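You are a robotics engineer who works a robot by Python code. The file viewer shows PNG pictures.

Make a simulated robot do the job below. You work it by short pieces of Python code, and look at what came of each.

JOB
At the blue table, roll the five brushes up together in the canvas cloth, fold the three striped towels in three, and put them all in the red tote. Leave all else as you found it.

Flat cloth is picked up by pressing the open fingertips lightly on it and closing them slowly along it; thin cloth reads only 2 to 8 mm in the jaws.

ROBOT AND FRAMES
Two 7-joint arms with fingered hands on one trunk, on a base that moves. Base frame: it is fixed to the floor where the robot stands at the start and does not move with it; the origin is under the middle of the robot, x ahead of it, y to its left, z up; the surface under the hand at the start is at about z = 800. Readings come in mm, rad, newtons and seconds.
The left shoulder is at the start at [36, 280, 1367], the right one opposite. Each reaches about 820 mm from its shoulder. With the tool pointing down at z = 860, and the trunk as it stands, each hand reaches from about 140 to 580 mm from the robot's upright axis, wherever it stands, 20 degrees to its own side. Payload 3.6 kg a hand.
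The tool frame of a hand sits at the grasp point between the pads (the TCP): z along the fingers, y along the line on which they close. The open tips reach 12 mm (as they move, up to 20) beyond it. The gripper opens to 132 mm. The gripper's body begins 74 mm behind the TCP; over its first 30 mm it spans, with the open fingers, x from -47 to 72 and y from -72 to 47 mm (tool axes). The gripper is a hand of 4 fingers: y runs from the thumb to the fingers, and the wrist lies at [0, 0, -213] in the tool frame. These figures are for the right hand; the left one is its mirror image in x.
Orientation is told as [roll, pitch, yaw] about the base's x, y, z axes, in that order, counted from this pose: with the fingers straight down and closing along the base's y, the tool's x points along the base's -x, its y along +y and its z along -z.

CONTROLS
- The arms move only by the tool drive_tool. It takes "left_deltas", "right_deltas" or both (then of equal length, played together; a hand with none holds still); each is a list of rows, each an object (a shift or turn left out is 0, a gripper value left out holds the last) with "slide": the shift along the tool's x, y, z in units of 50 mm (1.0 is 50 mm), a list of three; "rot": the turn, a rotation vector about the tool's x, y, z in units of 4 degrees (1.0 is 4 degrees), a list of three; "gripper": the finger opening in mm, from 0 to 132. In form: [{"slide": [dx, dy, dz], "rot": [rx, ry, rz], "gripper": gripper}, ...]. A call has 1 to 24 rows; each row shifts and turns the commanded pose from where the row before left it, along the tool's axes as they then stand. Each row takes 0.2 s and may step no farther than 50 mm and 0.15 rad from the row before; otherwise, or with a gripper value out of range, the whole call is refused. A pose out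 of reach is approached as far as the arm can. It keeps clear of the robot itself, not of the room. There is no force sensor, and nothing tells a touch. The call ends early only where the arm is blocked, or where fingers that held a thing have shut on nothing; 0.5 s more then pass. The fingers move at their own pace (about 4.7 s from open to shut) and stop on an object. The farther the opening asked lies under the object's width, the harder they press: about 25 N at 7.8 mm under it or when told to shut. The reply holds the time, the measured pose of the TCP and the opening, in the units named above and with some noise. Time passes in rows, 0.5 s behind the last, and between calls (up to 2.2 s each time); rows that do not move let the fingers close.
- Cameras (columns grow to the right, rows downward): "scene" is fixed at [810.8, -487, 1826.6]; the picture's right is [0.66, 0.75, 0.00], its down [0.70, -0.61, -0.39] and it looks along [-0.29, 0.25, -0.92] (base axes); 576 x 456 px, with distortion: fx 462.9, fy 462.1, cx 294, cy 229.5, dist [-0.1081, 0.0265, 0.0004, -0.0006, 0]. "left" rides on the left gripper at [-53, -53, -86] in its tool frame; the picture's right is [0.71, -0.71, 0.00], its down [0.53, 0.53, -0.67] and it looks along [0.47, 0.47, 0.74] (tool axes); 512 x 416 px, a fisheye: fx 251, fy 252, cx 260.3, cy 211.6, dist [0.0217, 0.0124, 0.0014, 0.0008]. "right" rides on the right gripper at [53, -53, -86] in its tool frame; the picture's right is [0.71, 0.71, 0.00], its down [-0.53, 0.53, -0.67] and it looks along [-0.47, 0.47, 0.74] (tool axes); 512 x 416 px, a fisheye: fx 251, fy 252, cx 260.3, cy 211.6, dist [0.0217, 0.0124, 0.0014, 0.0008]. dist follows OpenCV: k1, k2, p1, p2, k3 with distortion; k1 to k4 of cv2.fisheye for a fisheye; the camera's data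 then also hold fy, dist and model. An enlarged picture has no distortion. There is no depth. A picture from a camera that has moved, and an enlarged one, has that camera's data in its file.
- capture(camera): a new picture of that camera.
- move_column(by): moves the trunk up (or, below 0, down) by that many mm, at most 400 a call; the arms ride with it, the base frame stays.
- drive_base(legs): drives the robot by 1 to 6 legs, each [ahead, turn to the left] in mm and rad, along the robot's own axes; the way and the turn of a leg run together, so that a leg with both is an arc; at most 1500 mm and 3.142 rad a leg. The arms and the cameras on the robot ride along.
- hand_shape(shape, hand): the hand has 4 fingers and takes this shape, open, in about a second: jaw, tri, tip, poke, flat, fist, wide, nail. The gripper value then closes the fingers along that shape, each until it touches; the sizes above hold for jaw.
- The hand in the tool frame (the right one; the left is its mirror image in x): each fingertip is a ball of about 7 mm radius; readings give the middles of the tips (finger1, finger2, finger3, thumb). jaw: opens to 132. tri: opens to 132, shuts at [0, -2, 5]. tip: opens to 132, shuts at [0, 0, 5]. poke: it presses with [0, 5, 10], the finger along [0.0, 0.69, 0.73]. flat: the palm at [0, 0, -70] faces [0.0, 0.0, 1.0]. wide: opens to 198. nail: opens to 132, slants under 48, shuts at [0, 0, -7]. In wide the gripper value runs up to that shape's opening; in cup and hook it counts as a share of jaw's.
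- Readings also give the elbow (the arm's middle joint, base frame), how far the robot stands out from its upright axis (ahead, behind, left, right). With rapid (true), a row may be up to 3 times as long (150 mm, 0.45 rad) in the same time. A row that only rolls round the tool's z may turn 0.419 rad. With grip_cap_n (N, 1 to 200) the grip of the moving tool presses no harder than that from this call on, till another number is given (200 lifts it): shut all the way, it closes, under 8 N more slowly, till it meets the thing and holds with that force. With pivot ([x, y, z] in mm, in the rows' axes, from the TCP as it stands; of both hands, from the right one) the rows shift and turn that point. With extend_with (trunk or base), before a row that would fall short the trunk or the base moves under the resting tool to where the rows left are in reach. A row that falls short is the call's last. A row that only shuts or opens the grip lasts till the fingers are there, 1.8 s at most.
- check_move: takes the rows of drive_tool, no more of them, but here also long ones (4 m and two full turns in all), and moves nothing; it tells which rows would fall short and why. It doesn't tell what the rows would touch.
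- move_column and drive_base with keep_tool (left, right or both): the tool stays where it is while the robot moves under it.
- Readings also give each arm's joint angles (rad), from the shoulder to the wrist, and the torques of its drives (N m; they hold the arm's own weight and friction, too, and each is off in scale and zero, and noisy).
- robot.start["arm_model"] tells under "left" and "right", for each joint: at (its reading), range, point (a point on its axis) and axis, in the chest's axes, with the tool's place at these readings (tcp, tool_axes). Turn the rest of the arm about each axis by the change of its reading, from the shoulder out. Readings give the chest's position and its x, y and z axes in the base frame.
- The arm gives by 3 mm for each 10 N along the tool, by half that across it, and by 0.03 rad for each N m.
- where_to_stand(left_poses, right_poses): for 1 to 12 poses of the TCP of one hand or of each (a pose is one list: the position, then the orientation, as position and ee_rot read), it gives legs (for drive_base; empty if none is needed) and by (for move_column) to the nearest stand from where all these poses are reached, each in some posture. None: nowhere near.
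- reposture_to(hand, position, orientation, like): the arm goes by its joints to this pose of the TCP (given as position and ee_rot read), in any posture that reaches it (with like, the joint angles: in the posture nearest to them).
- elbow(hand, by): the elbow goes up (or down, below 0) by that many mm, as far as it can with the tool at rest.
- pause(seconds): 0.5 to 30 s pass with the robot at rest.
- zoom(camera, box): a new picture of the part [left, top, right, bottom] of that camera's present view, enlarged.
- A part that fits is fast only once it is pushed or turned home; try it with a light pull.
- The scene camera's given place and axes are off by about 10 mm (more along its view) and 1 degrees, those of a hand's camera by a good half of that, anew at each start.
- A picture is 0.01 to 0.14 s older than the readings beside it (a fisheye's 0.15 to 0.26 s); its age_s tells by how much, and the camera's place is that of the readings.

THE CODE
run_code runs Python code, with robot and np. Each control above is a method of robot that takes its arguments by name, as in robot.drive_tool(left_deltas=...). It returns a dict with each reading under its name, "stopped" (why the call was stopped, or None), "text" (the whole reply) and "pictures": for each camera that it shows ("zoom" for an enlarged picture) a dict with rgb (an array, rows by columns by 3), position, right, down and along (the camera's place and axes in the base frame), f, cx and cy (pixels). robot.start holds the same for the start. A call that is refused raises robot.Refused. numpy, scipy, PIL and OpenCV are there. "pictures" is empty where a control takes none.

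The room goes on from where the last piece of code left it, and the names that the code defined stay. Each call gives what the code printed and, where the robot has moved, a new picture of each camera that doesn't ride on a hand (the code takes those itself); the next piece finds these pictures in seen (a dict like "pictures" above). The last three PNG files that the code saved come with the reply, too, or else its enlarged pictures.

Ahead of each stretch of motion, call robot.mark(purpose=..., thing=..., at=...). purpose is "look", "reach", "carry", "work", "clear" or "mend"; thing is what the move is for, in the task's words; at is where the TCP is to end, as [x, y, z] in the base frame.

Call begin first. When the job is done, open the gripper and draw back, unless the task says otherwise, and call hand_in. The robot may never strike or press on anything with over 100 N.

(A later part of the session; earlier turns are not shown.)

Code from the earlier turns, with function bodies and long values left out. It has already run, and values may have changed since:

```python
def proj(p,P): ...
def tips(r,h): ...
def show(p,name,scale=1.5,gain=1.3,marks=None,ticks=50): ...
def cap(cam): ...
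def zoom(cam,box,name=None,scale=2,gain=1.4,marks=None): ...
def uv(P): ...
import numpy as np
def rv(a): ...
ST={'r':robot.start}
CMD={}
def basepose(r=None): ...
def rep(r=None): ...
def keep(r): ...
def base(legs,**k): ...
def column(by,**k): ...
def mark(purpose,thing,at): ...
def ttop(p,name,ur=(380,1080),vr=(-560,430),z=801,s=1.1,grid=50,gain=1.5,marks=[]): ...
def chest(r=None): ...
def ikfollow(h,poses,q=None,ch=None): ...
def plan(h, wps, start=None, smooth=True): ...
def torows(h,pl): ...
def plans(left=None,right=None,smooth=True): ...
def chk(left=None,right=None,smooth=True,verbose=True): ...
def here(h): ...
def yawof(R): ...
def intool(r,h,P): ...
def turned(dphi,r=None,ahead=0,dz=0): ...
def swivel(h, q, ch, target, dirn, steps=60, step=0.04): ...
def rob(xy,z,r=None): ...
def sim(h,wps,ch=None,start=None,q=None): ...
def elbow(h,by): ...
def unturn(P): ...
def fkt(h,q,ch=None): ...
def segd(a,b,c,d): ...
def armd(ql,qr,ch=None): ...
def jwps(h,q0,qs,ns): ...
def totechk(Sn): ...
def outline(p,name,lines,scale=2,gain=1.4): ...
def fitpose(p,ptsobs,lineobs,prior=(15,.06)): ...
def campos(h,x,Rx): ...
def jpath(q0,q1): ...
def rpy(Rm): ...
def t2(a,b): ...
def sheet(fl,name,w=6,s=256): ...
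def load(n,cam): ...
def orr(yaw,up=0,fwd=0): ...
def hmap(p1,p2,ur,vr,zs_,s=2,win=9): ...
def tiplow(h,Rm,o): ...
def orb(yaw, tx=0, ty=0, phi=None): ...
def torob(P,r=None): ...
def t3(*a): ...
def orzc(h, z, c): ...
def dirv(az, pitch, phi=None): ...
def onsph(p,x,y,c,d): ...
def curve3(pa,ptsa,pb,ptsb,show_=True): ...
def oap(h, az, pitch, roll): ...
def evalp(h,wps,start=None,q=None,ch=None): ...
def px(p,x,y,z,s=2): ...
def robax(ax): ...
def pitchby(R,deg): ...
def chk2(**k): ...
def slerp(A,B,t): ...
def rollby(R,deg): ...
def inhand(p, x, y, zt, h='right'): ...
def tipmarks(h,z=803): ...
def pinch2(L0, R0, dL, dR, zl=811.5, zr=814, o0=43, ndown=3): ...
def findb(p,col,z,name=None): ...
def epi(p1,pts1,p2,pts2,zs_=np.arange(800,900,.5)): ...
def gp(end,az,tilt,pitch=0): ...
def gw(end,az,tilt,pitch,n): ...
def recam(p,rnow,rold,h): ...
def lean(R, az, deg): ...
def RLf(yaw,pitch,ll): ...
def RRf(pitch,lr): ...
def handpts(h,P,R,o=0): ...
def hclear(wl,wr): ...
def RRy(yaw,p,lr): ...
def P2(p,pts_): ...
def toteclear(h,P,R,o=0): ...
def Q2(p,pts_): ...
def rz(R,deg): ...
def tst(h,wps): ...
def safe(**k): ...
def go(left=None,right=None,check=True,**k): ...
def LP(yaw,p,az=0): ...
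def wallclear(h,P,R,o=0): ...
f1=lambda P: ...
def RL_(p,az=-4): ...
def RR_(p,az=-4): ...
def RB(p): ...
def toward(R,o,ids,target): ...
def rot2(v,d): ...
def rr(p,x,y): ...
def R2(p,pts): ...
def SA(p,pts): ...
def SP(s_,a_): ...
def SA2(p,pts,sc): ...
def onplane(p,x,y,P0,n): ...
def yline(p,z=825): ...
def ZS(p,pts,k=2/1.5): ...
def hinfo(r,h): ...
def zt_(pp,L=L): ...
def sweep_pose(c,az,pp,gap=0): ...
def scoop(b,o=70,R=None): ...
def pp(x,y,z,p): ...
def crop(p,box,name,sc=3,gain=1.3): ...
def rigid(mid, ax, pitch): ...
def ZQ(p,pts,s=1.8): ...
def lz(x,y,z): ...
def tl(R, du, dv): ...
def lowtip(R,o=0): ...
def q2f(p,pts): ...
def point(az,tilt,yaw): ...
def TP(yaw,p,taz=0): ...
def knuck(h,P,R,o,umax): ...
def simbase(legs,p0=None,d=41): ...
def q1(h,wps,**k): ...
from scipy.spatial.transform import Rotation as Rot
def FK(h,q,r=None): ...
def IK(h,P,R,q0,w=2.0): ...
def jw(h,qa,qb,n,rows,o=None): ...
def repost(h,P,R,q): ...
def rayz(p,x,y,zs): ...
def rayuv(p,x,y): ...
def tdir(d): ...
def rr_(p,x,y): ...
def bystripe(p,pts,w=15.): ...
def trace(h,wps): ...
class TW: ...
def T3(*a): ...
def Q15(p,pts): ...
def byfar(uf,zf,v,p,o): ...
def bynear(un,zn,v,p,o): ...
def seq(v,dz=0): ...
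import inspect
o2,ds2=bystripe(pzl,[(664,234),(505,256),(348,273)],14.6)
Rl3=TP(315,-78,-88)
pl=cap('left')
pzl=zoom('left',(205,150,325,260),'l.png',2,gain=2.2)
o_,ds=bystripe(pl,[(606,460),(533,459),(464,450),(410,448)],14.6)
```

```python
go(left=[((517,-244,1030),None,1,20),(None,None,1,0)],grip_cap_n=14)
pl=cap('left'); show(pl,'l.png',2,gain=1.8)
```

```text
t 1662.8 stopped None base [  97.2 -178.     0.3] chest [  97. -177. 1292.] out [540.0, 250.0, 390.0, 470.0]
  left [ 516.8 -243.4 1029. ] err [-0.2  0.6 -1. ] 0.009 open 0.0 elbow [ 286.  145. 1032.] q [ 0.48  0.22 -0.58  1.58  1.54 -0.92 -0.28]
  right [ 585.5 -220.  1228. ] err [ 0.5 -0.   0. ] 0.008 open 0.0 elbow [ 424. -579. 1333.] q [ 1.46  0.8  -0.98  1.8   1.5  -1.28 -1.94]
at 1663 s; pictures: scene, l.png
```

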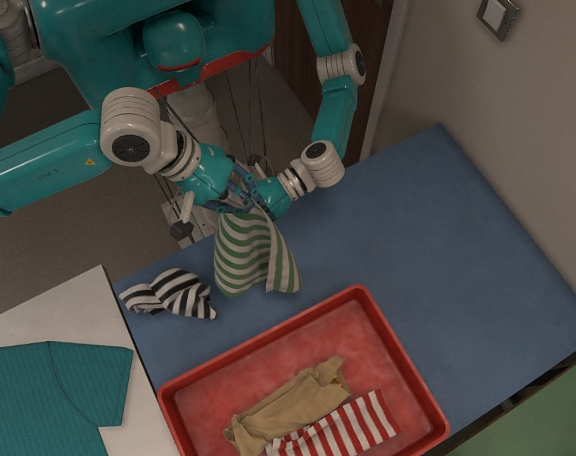

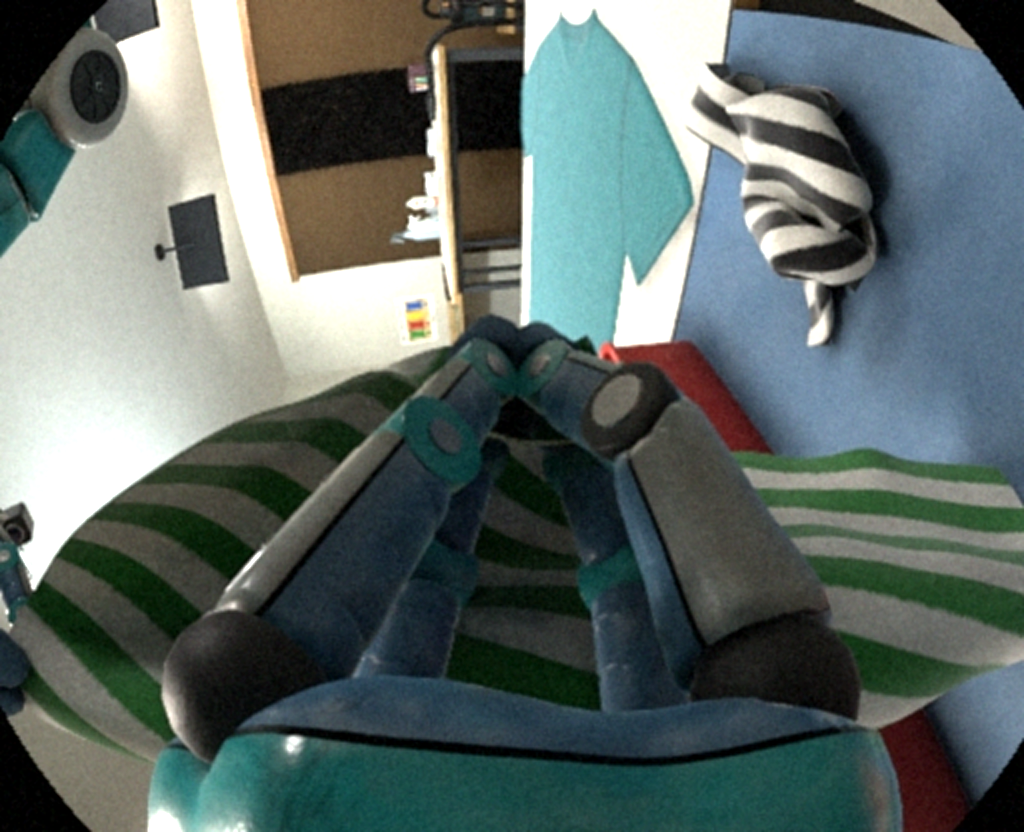

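```python
Ra=CMD['left'][1]; Rb=TP(225,-42,0)
print(np.degrees(Rot.from_matrix(Ra.T@Rb).magnitude()))
wl=[((518,-185,1052),slerp(Ra,Rb,.25),8),((560,-108,1108),slerp(Ra,Rb,.65),8),((600,-68,1152),Rb,8)]
wr=[((590,-243,1208),TP(15,-35,28),8),((597,-268,1180),TP(340,-38,8),8),((600,-282,1152),TP(315,-42,0),8)]
trace('left',wl);trace('right',wr)
print(hclear([(a[0],a[1]) for a in wl],[(a[0],a[1]) for a in wr]))
print([round(float(np.linalg.norm(np.array(a[0])-np.array(b[0])))) for a,b in zip(wl,wr)])
tst('left',wl);tst('right',wr)
```

```text
86.37121317470044
left (518, -185, 1052) q [ 0.53  0.43 -0.62  1.91  1.14 -1.02  0.15] elb [ 302.  204. 1058.]
left (560, -108, 1108) q [ 0.82  0.57 -0.67  2.09  0.81 -1.47  0.45] elb [ 366.  226. 1135.]
left (600, -68, 1152) q [ 1.11  0.57 -0.86  2.03  0.6  -1.82  0.48] elb [ 414.  198. 1206.]
vmax 227 err 0.0
right (590, -243, 1208) q [ 1.44  0.79 -1.03  1.96  1.18 -1.41 -0.86] elb [ 425. -579. 1326.]
right (597, -268, 1180) q [ 1.34  0.71 -1.01  2.01  0.92 -1.63  0.08] elb [ 429. -567. 1288.]
right (600, -282, 1152) q [ 1.21  0.65 -0.99  2.04  0.7  -1.74  0.61] elb [ 425. -562. 1244.]
vmax -562 err 0.0
[97, 87, 104]
[181, 179, 214]
left q [ 1.11  0.57 -0.86  2.03  0.6  -1.82  0.48] elbow vmax 227 zmin 1033 rob [ 319.  375. 1206.] err 0.0 ['every row is in reach']
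right q [ 1.21  0.65 -0.99  2.04  0.7  -1.74  0.61] elbow vmax -562 zmin 1244 rob [ 326. -386. 1244.] err 0.0 ['every row is in reach']
at 1665 s; pictures: scene
```

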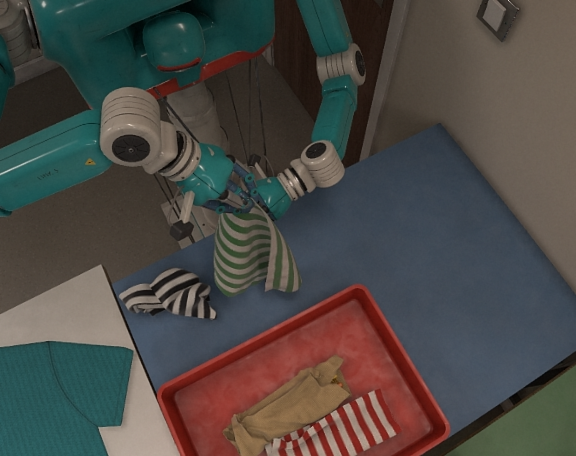

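```python
mark('work','green striped towel',(600,-68,1152))
go(left=wl,right=wr)
pl=cap('left'); pr=cap('right')
pz=zoom('scene',(205,170,365,310),'s.png',2); show(pl,'l.png',2,gain=1.6); show(pr,'r.png',2,gain=1.6)
```

```text
t 1669.8 stopped None base [  97.2 -178.     0.1] chest [  97. -177. 1291.] out [530.0, 250.0, 440.0, 450.0]
  left [ 599.7  -68.4 1152.5] err [-0.3 -0.4  0.5] 0.003 open 0.0 elbow [ 415.  198. 1207.] q [ 1.11  0.56 -0.85  2.03  0.61 -1.83  0.48]
  right [ 600.  -281.5 1152. ] err [0.  0.5 0. ] 0.008 open 0.0 elbow [ 425. -562. 1243.] q [ 1.21  0.65 -0.98  2.04  0.71 -1.75  0.61]
at 1670 s; pictures: scene, s.png, l.png, r.png
```

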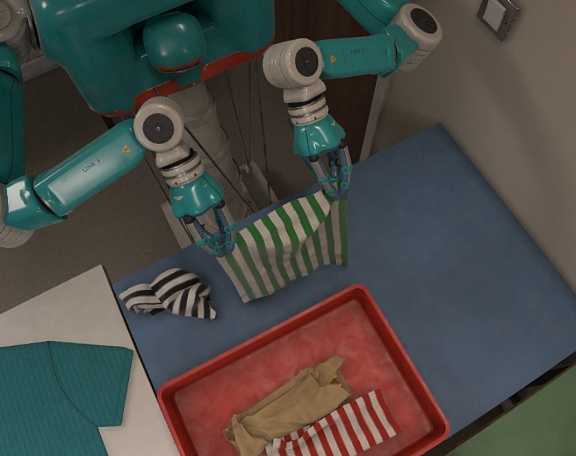

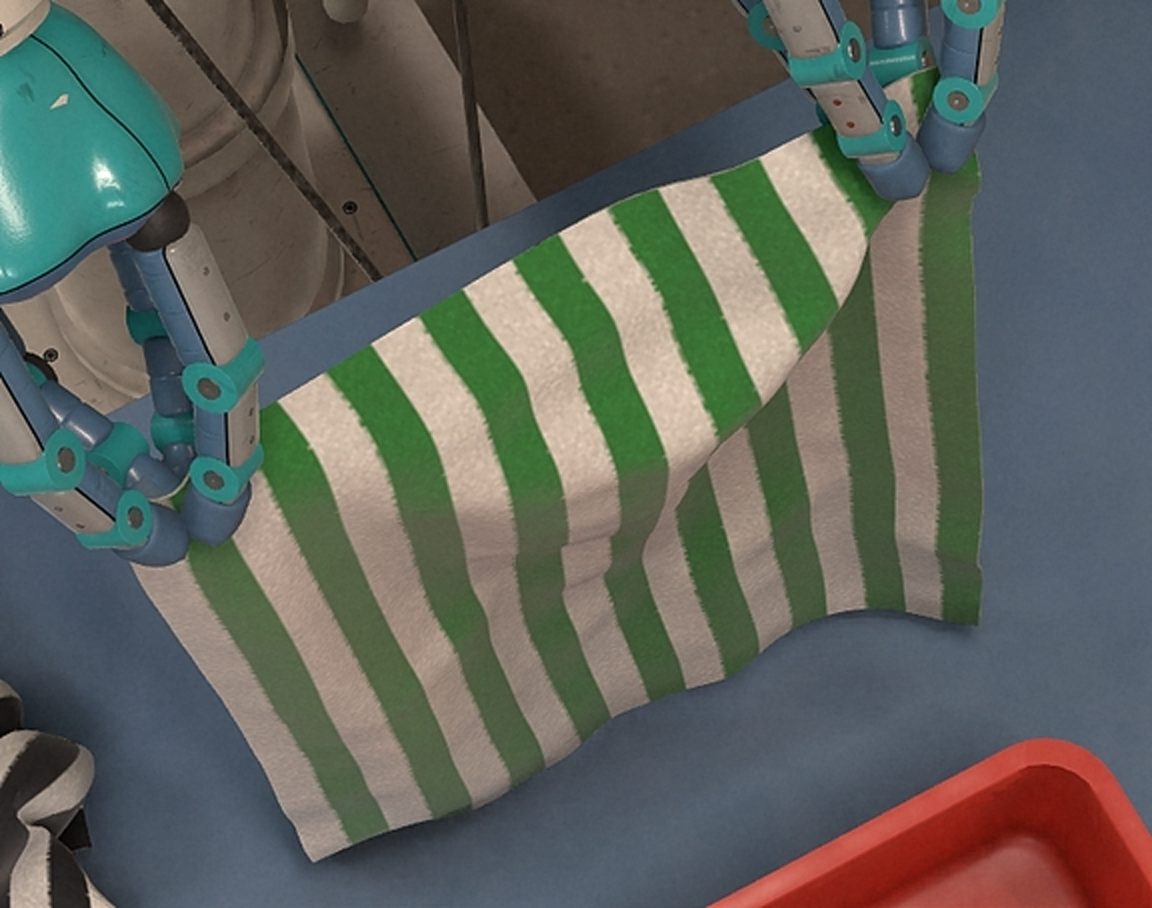

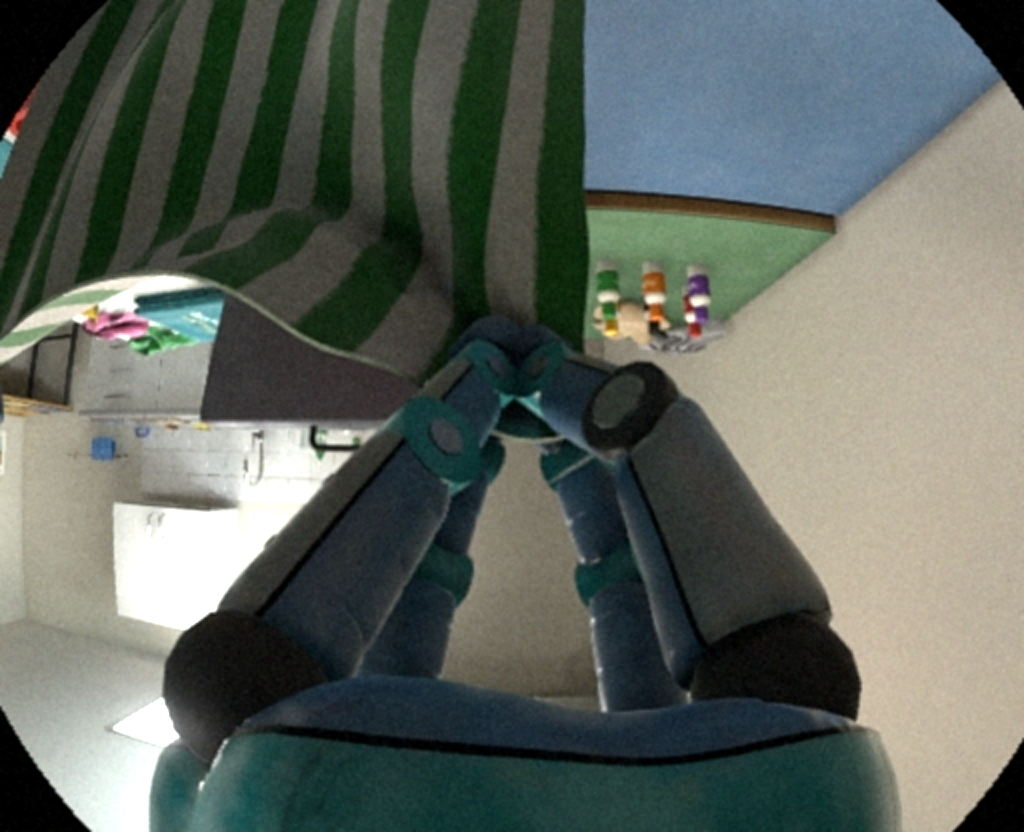

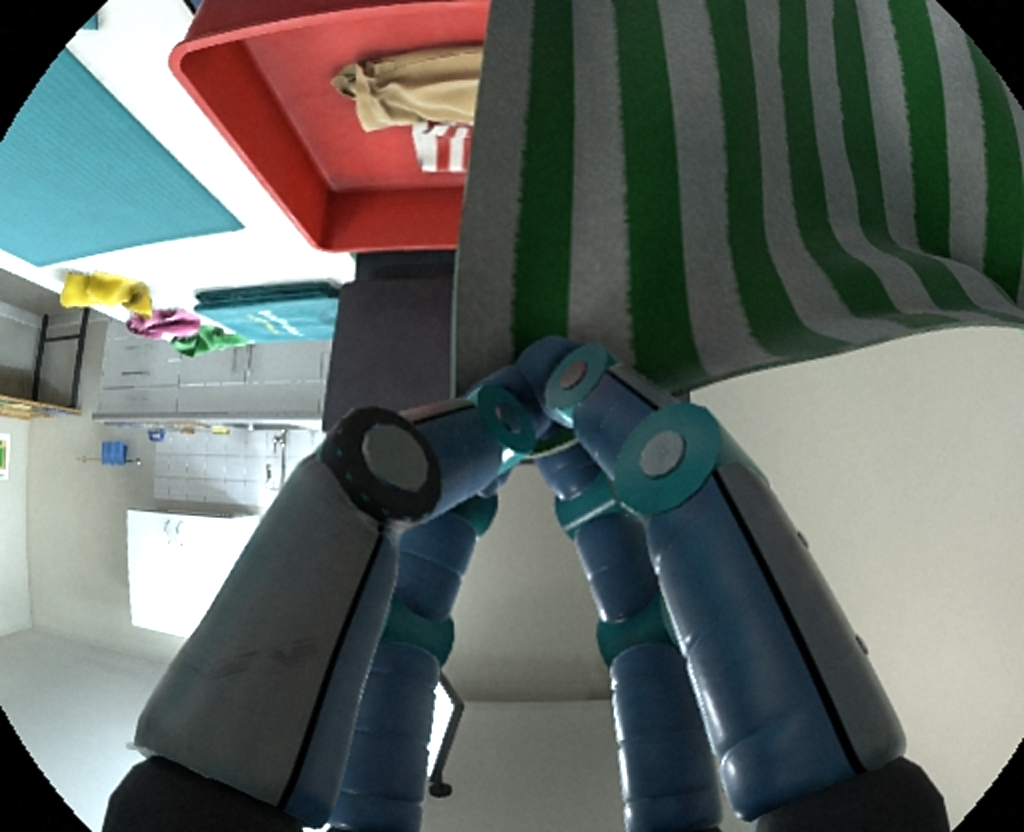

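```python
for z in (815,825,835,850):
    q_=Q2(pz,[(313,860,z),(612,716,z),(830,613,z),(978,625,z)]); print(z,q_,np.hypot(q_[0][0]-q_[3][0],q_[0][1]-q_[3][1]).round())
import types
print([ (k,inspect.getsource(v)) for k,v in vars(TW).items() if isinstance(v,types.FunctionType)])
```

```text
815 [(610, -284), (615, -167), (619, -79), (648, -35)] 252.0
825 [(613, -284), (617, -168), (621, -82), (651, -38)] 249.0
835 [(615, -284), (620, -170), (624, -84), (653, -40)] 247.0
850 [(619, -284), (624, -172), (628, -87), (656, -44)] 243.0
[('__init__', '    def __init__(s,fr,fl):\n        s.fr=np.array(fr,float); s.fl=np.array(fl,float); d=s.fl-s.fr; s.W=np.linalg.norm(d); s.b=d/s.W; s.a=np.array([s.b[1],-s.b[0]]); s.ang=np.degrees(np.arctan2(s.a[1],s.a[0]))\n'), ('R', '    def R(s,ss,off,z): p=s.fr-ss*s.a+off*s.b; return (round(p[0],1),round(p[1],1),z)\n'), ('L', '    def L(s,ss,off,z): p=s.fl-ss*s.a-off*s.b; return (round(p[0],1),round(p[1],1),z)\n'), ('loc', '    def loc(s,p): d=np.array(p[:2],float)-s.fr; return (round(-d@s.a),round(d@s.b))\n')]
at 1670 s; pictures: none, as the robot has not moved
```

```python
RL=lambda p:TP(225,p,0); RR=lambda p:TP(315,p,0)
wl=[((594,-64,1130),RL(-42),2),((536,-64,1074),RL(-42),5),((468,-64,1007),RL(-42),6)]
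wr=[((598,-284,1130),RR(-42),2),((540,-284,1074),RR(-42),5),((470,-284,1007),RR(-42),6)]
tst('left',wl);tst('right',wr)
mark('work','green striped towel',(468,-64,1007))
go(left=wl,right=wr)
pl=cap('left'); pr=cap('right')
pz=zoom('scene',(185,160,365,320),'s.png',2); show(pl,'l.png',2,gain=1.6); show(pr,'r.png',2,gain=1.6)
```

```text
left q [ 0.78  0.56 -1.23  2.33  0.18 -1.87  0.74] elbow vmax 219 zmin 1109 rob [ 254.  396. 1109.] err 0.0 ['every row is in reach']
right q [ 0.91  0.58 -1.34  2.32  0.27 -1.85  0.9 ] elbow vmax -564 zmin 1142 rob [ 283. -390. 1142.] err 0.0 ['every row is in reach']
t 1673.3 stopped None base [  97.2 -178.     0.1] chest [  97. -177. 1291.] out [390.0, 250.0, 460.0, 450.0]
  left [ 466.9  -63.7 1007.2] err [-1.1  0.3  0.2] 0.005 open 0.0 elbow [ 348.  218. 1107.] q [ 0.77  0.55 -1.22  2.34  0.17 -1.89  0.73]
  right [ 469.5 -284.  1007.2] err [-0.5  0.   0.2] 0.004 open 0.0 elbow [ 381. -567. 1142.] q [ 0.91  0.58 -1.34  2.33  0.27 -1.86  0.89]
at 1674 s; pictures: scene, s.png, l.png, r.png
```

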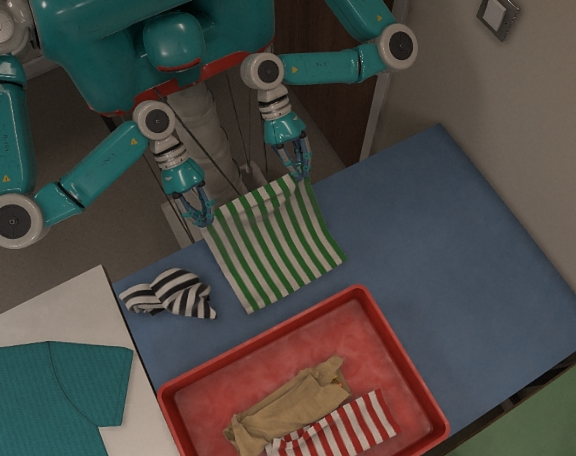

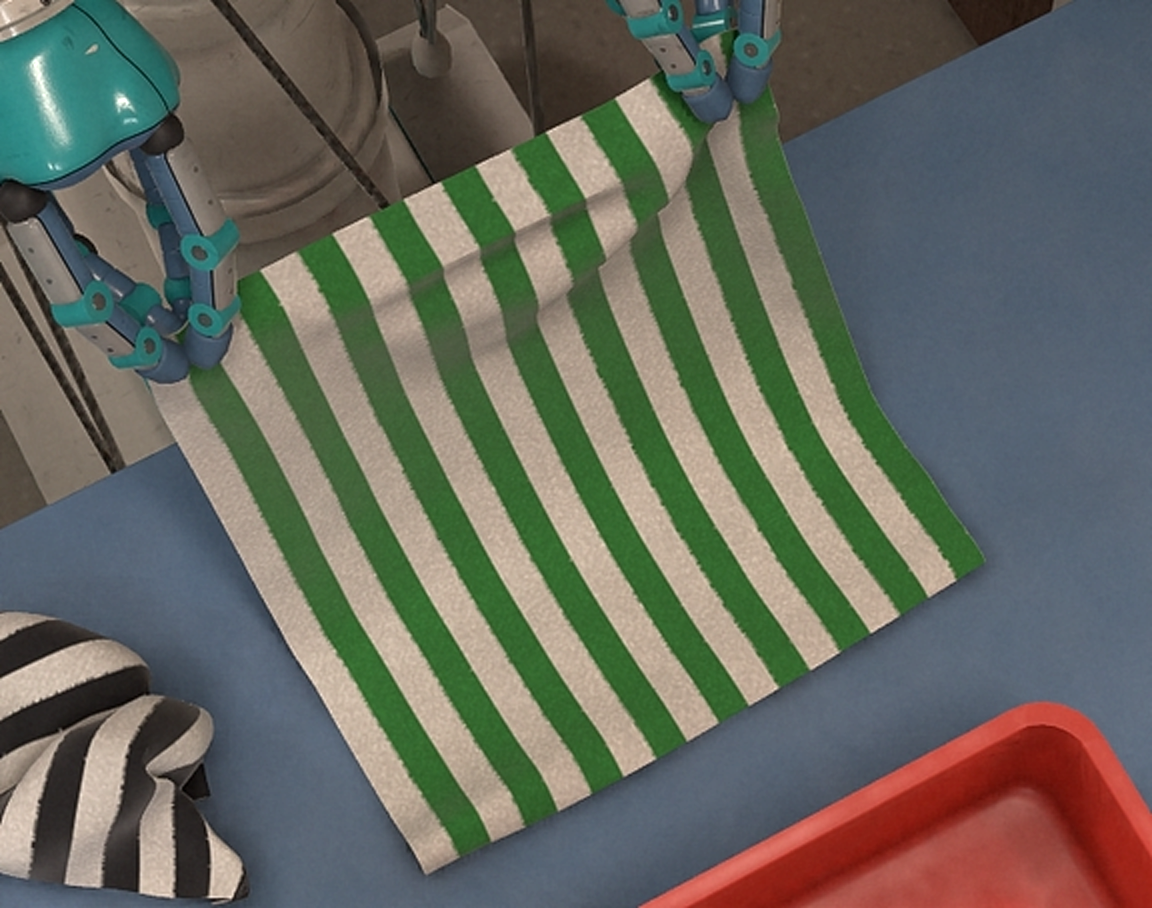

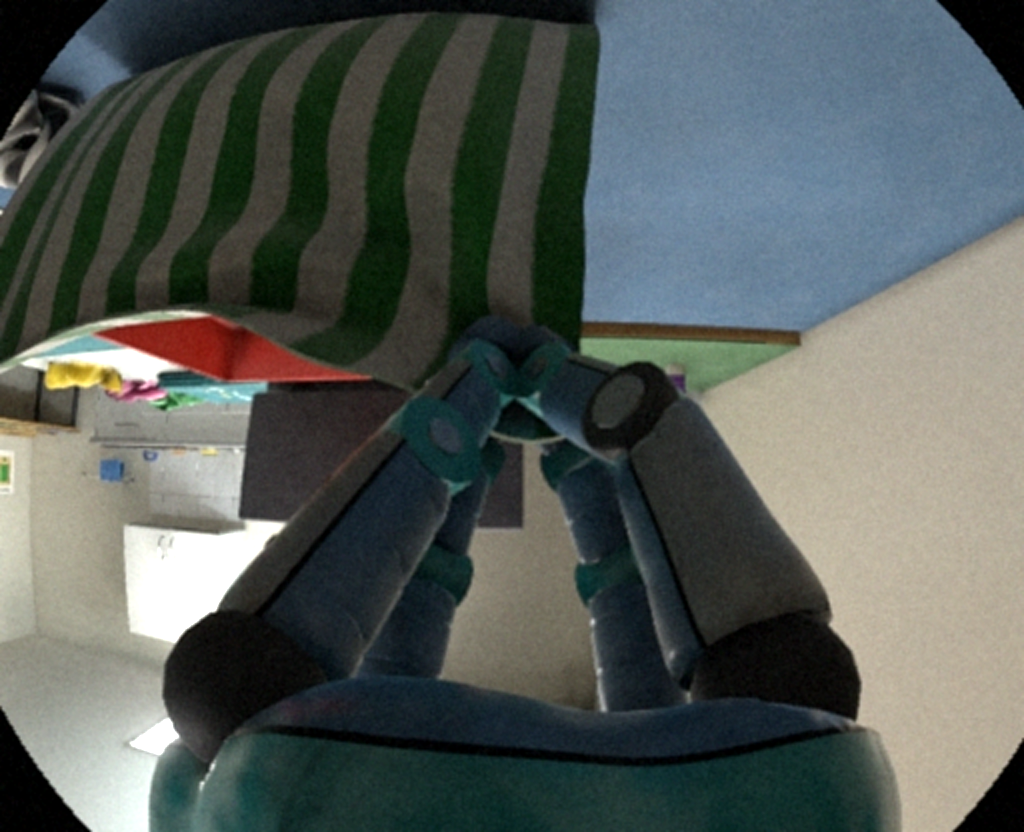

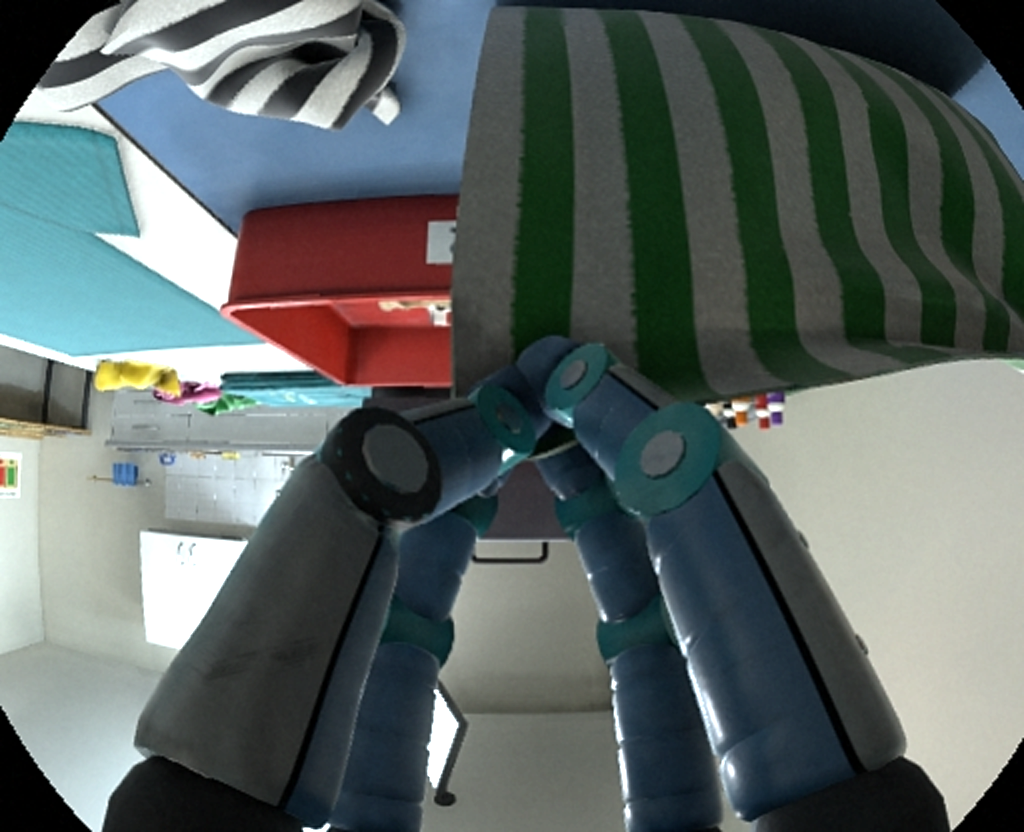

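```python
c=Q2(pz,[(426,874,804),(985,560,804)]); print(c)
tw=TW(c[0],c[1]); print(tw.W,tw.ang,tw.loc(uv(CMD['left'][0])),tw.loc(uv(CMD['right'][0])))
def fold1(offR,offL,pend=15):
    path=[(200,958,-34,4),(208,910,-22,4),(182,866,-6,4),(152,843,8,3),(140,832,pend,2)]
    wl=[(tw.L(s,offL,z),TP(225,p,tw.ang*min(1,(i+1)/3)),n) for i,(s,z,p,n) in enumerate(path)]
    wr=[(tw.R(s,offR,z),TP(315,p,tw.ang*min(1,(i+1)/3)),n) for i,(s,z,p,n) in enumerate(path)]
    return wl,wr
wl,wr=fold1(19,19)
trace('left',wl);trace('right',wr);tst('left',wl);tst('right',wr)
```

```text
[(635, -288), (630, -22)]
266.04698833100895 1.0768615206026118 (163, 227) (165, 7)
left (np.float64(430.4), np.float64(-44.8), 958) q [ 0.66  0.61 -1.26  2.34  0.2  -1.82  0.75] elb [ 319.  240. 1090.]
left (np.float64(422.4), np.float64(-44.9), 910) q [ 0.62  0.6  -1.21  2.2   0.39 -1.71  0.7 ] elb [ 310.  241. 1082.]
left (np.float64(448.4), np.float64(-44.4), 866) q [ 0.66  0.55 -1.12  1.89  0.72 -1.58  0.51] elb [ 324.  226. 1086.]
left (np.float64(478.4), np.float64(-43.9), 843) q [ 0.74  0.46 -1.06  1.52  0.99 -1.57  0.28] elb [ 348.  194. 1093.]
left (np.float64(490.4), np.float64(-43.6), 832) q [ 0.79  0.39 -1.04  1.3   1.09 -1.58  0.15] elb [ 360.  171. 1097.]
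vmax 241 err 0.0
right (np.float64(434.7), np.float64(-272.8), 958) q [ 0.83  0.53 -1.39  2.27  0.3  -1.82  0.91] elb [ 365. -558. 1114.]
right (np.float64(426.7), np.float64(-272.9), 910) q [ 0.78  0.53 -1.35  2.13  0.47 -1.68  0.84] elb [ 355. -563. 1104.]
right (np.float64(452.7), np.float64(-272.4), 866) q [ 0.8   0.5  -1.26  1.82  0.79 -1.51  0.61] elb [ 362. -552. 1107.]
right (np.float64(482.7), np.float64(-271.9), 843) q [ 0.86  0.41 -1.2   1.45  1.07 -1.48  0.34] elb [ 377. -520. 1113.]
right (np.float64(494.7), np.float64(-271.6), 832) q [ 0.89  0.33 -1.18  1.21  1.19 -1.5   0.18] elb [ 384. -495. 1115.]
vmax -495 err 0.0
left q [ 0.79  0.39 -1.04  1.3   1.09 -1.58  0.15] elbow vmax 241 zmin 1082 rob [ 263.  348. 1097.] err 0.0 ['every row is in reach']
right q [ 0.89  0.33 -1.18  1.21  1.19 -1.5   0.18] elbow vmax -495 zmin 1104 rob [ 286. -317. 1115.] err 0.0 ['every row is in reach']
at 1674 s; pictures: scene
```

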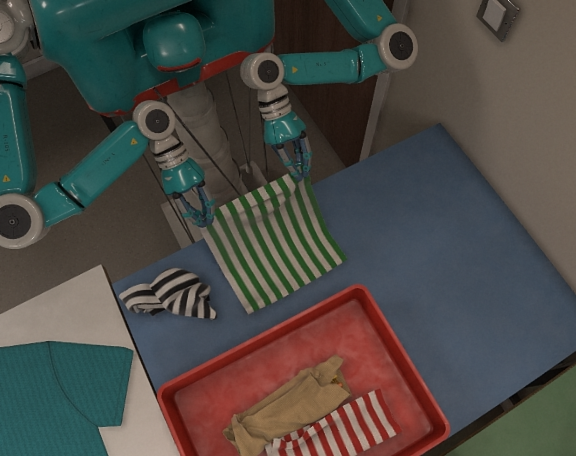

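```python
for z in (805,815,830): print(z,Q2(pr,[(495,10,z)]),Q2(pl,[(598,27,z)]))
print([np.round(proj(pz,np.array([t]))*2).tolist() for t in tips(ST['r'],'right')])
print([np.round(proj(pz,np.array([t]))*2).tolist() for t in tips(ST['r'],'left')])
print(Q2(pz,[(300,665,806),(360,765,804),(880,410,815),(930,480,806)]))
for (p_,x,y) in ((pr,456,300),(pr,470,100),(pr,495,10),(pl,582,300),(pl,590,150),(pl,598,27)):
    o,d=rr_(p_,x,y); print([np.round(o+d*D).tolist() for D in (130,170,210,250)])
```

```text
805 [(540, -297)] [(539, -23)]
815 [(533, -296)] [(531, -25)]
830 [(521, -295)] [(519, -28)]
[[[189.0, 340.0]], [[200.0, 346.0]], [[164.0, 361.0]], [[173.0, 345.0]]]
[[[707.0, 89.0]], [[712.0, 96.0]], [[742.0, 77.0]], [[725.0, 75.0]]]
[(533, -295), (582, -291), (553, -29), (588, -24)]
[[497.0, -301.0, 973.0], [534.0, -305.0, 959.0], [571.0, -310.0, 946.0], [609.0, -315.0, 932.0]]
[[471.0, -297.0, 930.0], [500.0, -300.0, 903.0], [530.0, -304.0, 876.0], [559.0, -307.0, 849.0]]
[[455.0, -291.0, 914.0], [480.0, -293.0, 883.0], [504.0, -294.0, 852.0], [529.0, -296.0, 820.0]]
[[481.0, -46.0, 980.0], [518.0, -41.0, 966.0], [556.0, -36.0, 952.0], [593.0, -32.0, 939.0]]
[[463.0, -45.0, 947.0], [494.0, -40.0, 923.0], [526.0, -35.0, 899.0], [557.0, -29.0, 875.0]]
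[[442.0, -44.0, 925.0], [467.0, -39.0, 894.0], [492.0, -33.0, 863.0], [517.0, -28.0, 833.0]]
at 1674 s; pictures: none, as the robot has not moved
```

```python
tw=TW((638,-289),(626,-23)); print(tw.W,tw.ang)
wl,wr=fold1(19,20)
print([w[0] for w in wl],[w[0] for w in wr])
mark('work','green striped towel',wl[-1][0])
go(left=wl,right=wr)
pl=cap('left'); pr=cap('right')
pz=zoom('scene',(185,160,365,320),'s.png',2); show(pl,'l.png',2,gain=1.6); show(pr,'r.png',2,gain=1.6)
```

```text
266.27053911388697 2.5830206686350574
[(np.float64(427.1), np.float64(-52.0), 958), (np.float64(419.1), np.float64(-52.4), 910), (np.float64(445.1), np.float64(-51.2), 866), (np.float64(475.1), np.float64(-49.8), 843), (np.float64(487.0), np.float64(-49.3), 832)] [(np.float64(437.3), np.float64(-279.0), 958), (np.float64(429.4), np.float64(-279.4), 910), (np.float64(455.3), np.float64(-278.2), 866), (np.float64(485.3), np.float64(-276.9), 843), (np.float64(497.3), np.float64(-276.3), 832)]
t 1677.5 stopped None base [  97.2 -178.     0.1] chest [  97. -177. 1292.] out [510.0, 250.0, 420.0, 390.0]
  left [486.8 -47.8 832.3] err [-0.2  1.5  0.3] 0.006 open 0.0 elbow [ 355.  169. 1092.] q [ 0.76  0.38 -1.01  1.32  1.06 -1.61  0.19]
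  right [ 497.2 -275.7  832.3] err [-0.1  0.6  0.3] 0.003 open 0.0 elbow [ 385. -497. 1117.] q [ 0.9   0.34 -1.18  1.22  1.19 -1.51  0.16]
at 1678 s; pictures: scene, s.png, l.png, r.png
```

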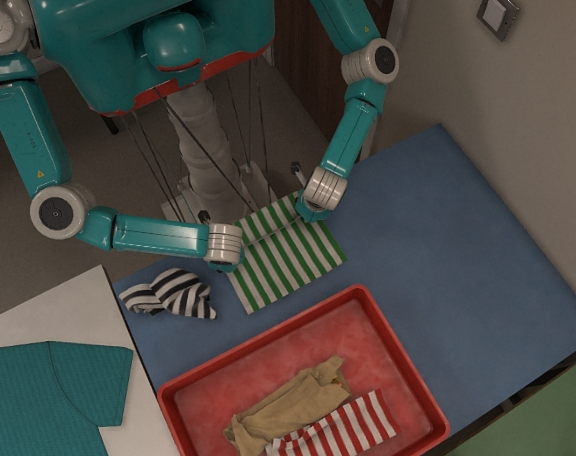

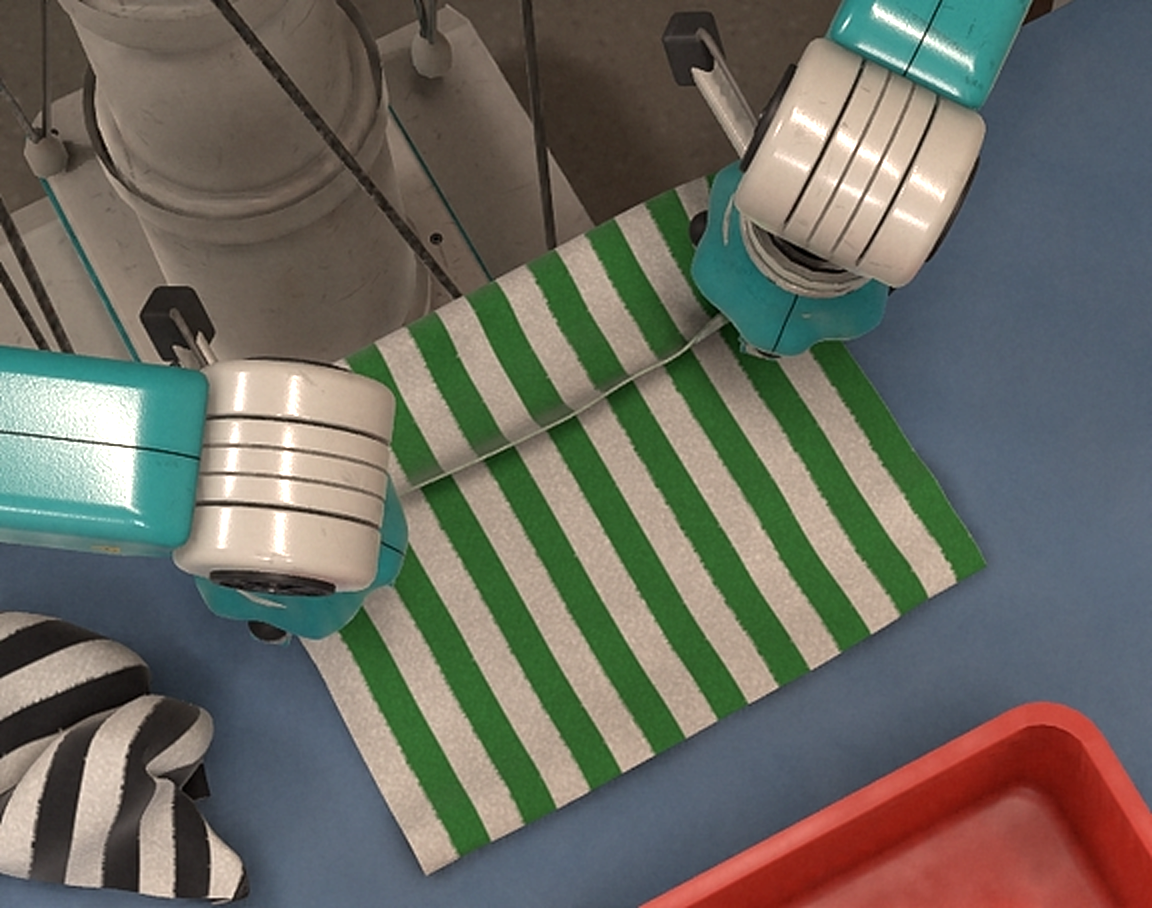

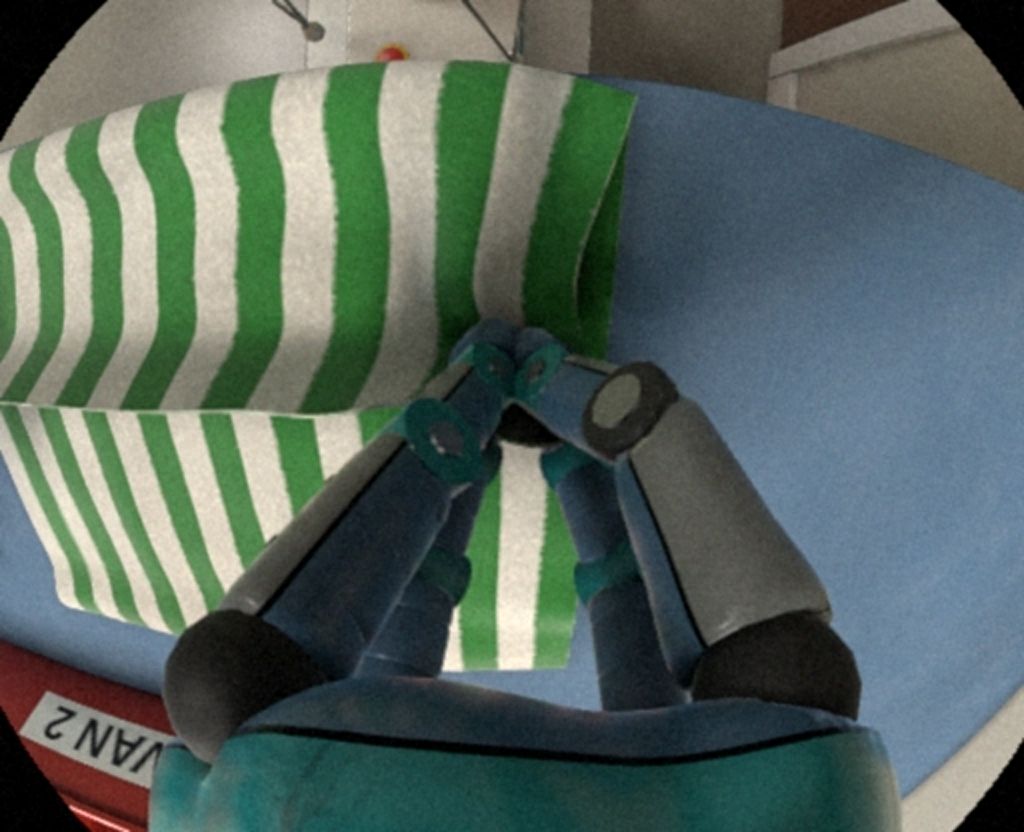

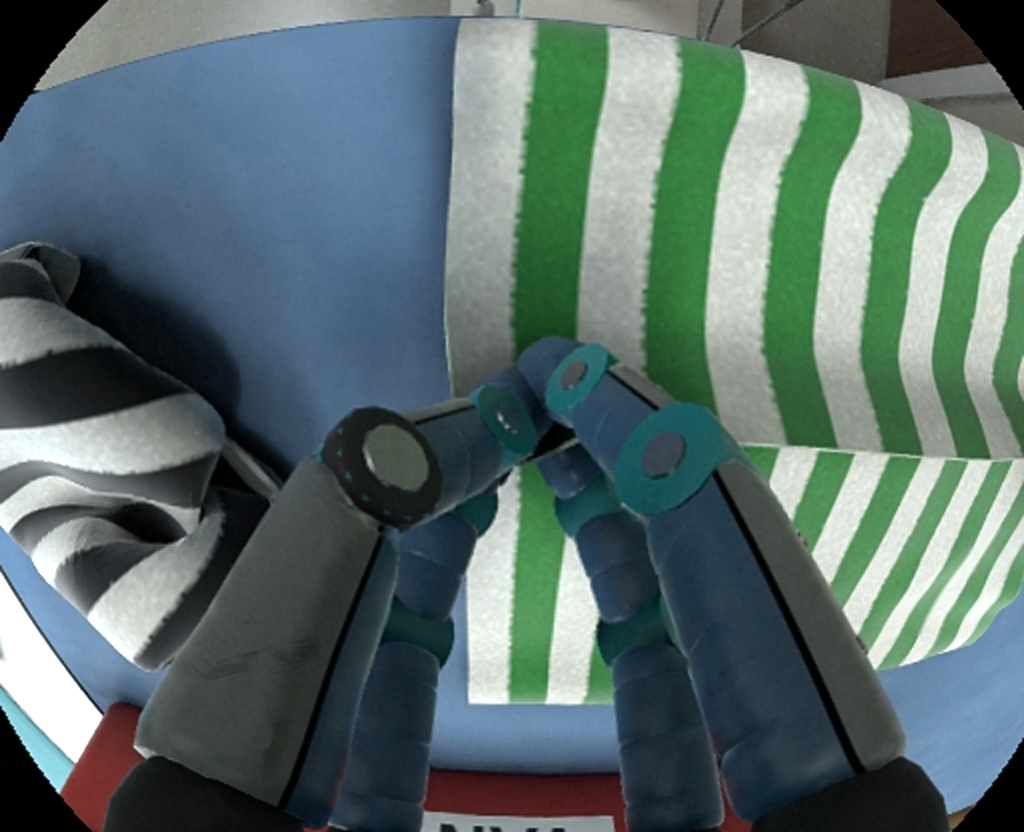

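```python
A_=tw.ang
wl=[(None,None,1,16),(tw.L(120,28,831),TP(225,8,A_),3,40),(tw.L(106,45,826),TP(225,0,A_),3,46)]
wr=[(None,None,1,16),(tw.R(120,28,831),TP(315,8,A_),3,40),(tw.R(106,45,827),TP(315,0,A_),3,46)]
mark('work','green striped towel',wl[-1][0])
go(left=wl,right=wr)
pl=cap('left'); pr=cap('right')
pz=zoom('scene',(185,160,365,320),'s.png',2); show(pl,'l.png',2,gain=1.3); show(pr,'r.png',2,gain=1.3)
```

```text
t 1681.4 stopped None base [  97.2 -178.     0.1] chest [  97. -177. 1292.] out [480.0, 250.0, 410.0, 380.0]
  left [521.8 -71.4 826.1] err [-0.3  1.3  0.1] 0.004 open 45.9 elbow [ 355.  160. 1090.] q [ 0.77  0.35 -1.06  1.37  0.84 -1.47  0.28]
  right [ 529.7 -248.5  827.3] err [-0.4  0.3  0.3] 0.007 open 46.3 elbow [ 387. -489. 1119.] q [ 0.92  0.32 -1.24  1.28  0.99 -1.35  0.29]
at 1681 s; pictures: scene, s.png, l.png, r.png
```

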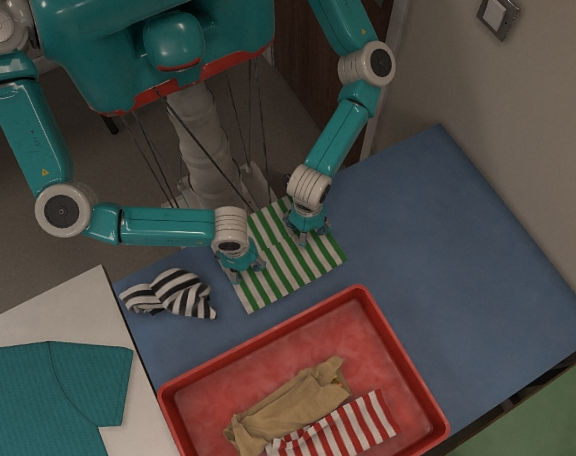

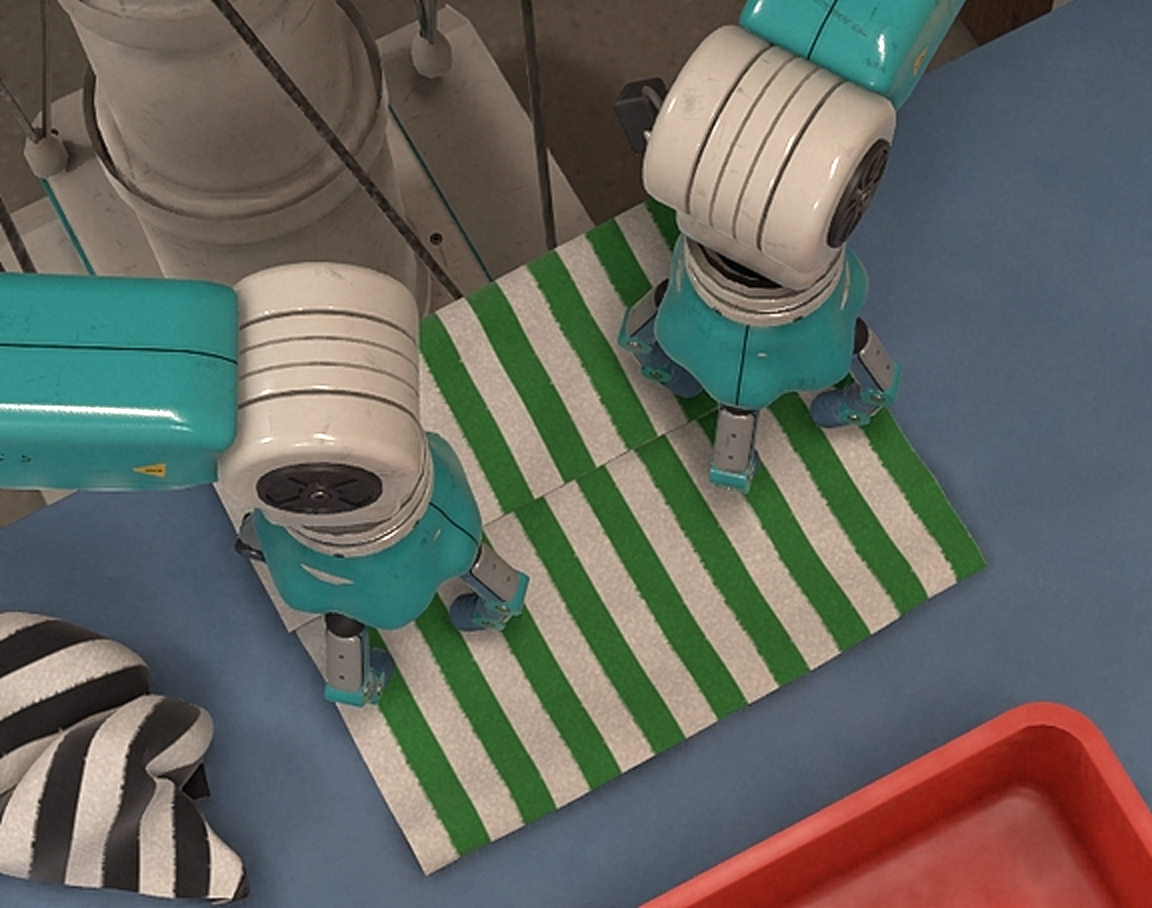

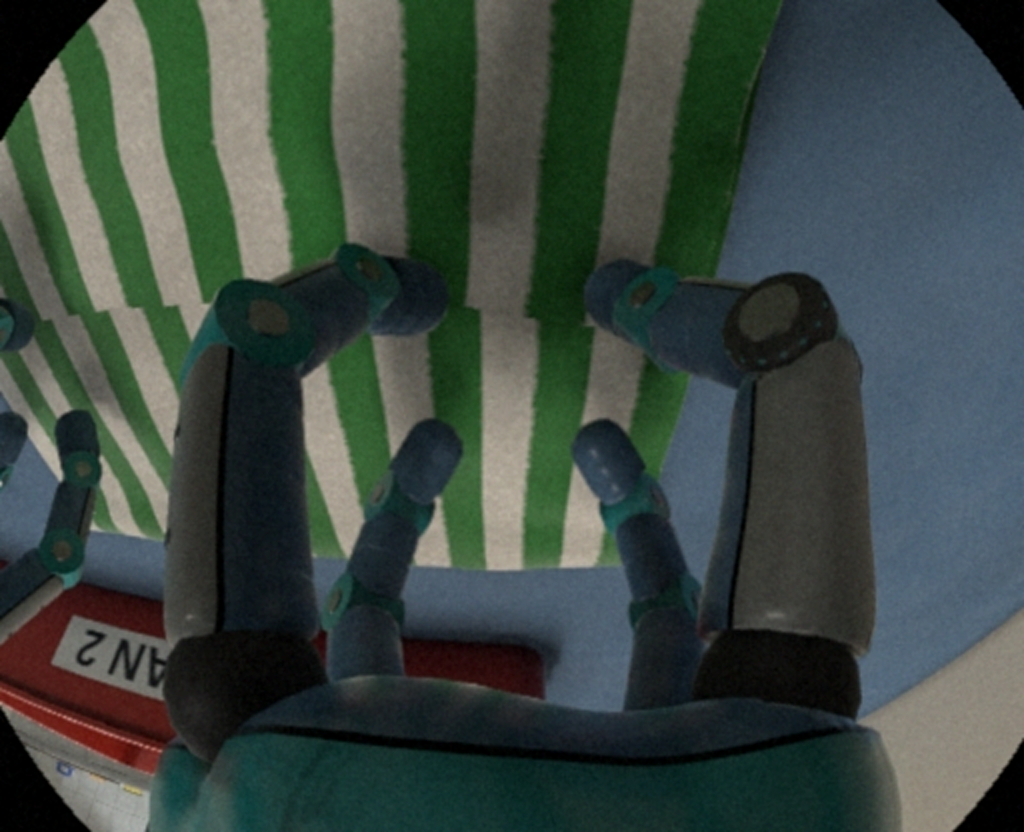

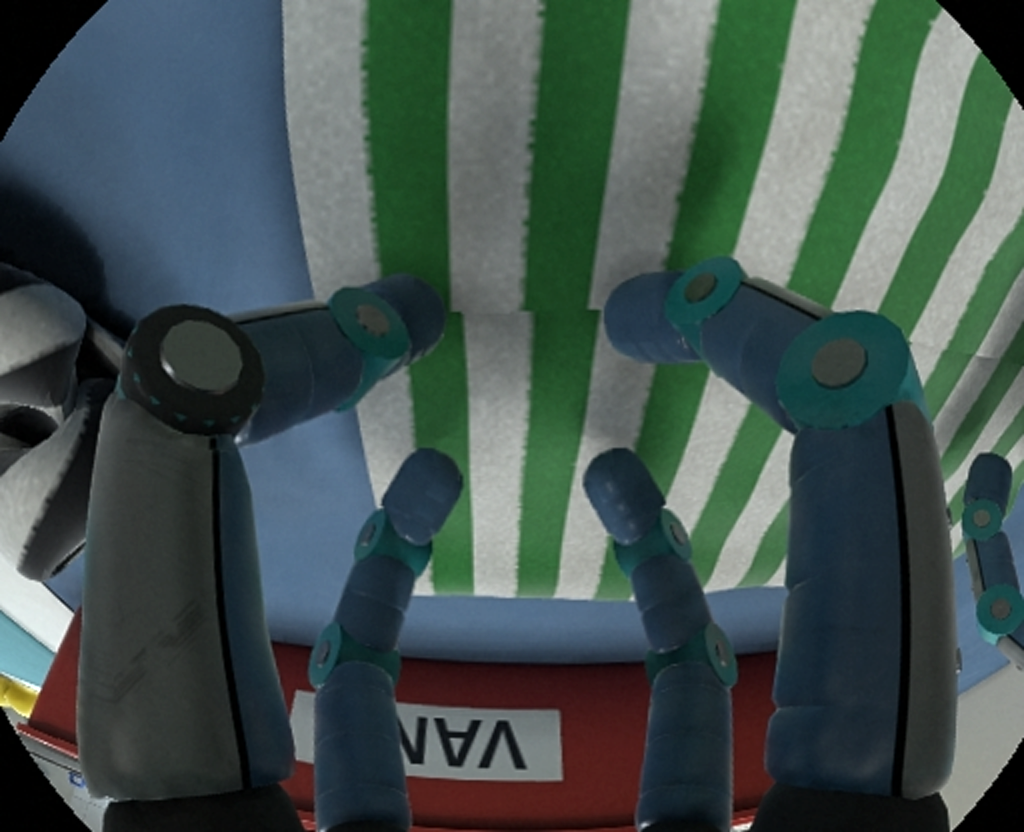

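```python
for n,p_,pts in (('edge',pz,[(290,632,806),(530,502,806),(715,410,806)]),('apex',pz,[(217,485,812),(420,320,812),(530,265,812),(640,205,812)]),('far',pz,[(426,874,804),(985,565,804)]),('edgeL',pl,[(500,313,806),(100,312,806)]),('edgeR',pr,[(490,312,806)]),('farL',pl,[(500,570,804)]),('farR',pr,[(490,597,804)])):
    q_=Q2(p_,pts); print(n,q_,[tw.loc(a) for a in q_])
```

```text
edge [(518, -292), (515, -178), (516, -89)] [(120, 2), (118, 116), (113, 205)]
apex [(446, -291), (419, -182), (419, -128), (416, -71)] [(192, 7), (214, 117), (212, 171), (212, 228)]
far [(635, -288), (632, -23)] [(3, 1), (-6, 266)]
edgeL [(513, -75), (510, -194)] [(115, 219), (124, 101)]
edgeR [(517, -256)] [(119, 38)]
farL [(628, -73)] [(0, 216)]
farR [(640, -255)] [(-4, 34)]
at 1681 s; pictures: none, as the robot has not moved
```

```python
wl=[(tw.L(108,45,812.5),None,2),(tw.L(143,45,812.5),None,5)]
wr=[(tw.R(109,45,815),None,2),(tw.R(144,45,815),None,5)]
mark('work','green striped towel',wl[-1][0])
go(left=wl,right=wr,smooth=False)
pl=cap('left'); pr=cap('right')
pz=zoom('scene',(185,160,365,320),'s.png',2); show(pl,'l.png',2,gain=1.3); show(pr,'r.png',2,gain=1.3)
```

```text
t 1683.3 stopped None base [  97.2 -178.     0.1] chest [  97. -177. 1292.] out [450.0, 250.0, 420.0, 390.0]
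  left [484.7 -73.3 813.5] err [-0.5  1.1  1. ] 0.006 open 45.7 elbow [ 340.  172. 1078.] q [ 0.71  0.38 -1.12  1.48  0.79 -1.47  0.38]
  right [ 492.8 -249.6  817.1] err [0.7 0.9 2.1] 0.005 open 45.0 elbow [ 375. -504. 1106.] q [ 0.86  0.35 -1.27  1.41  0.93 -1.37  0.39]
at 1684 s; pictures: scene, s.png, l.png, r.png
```

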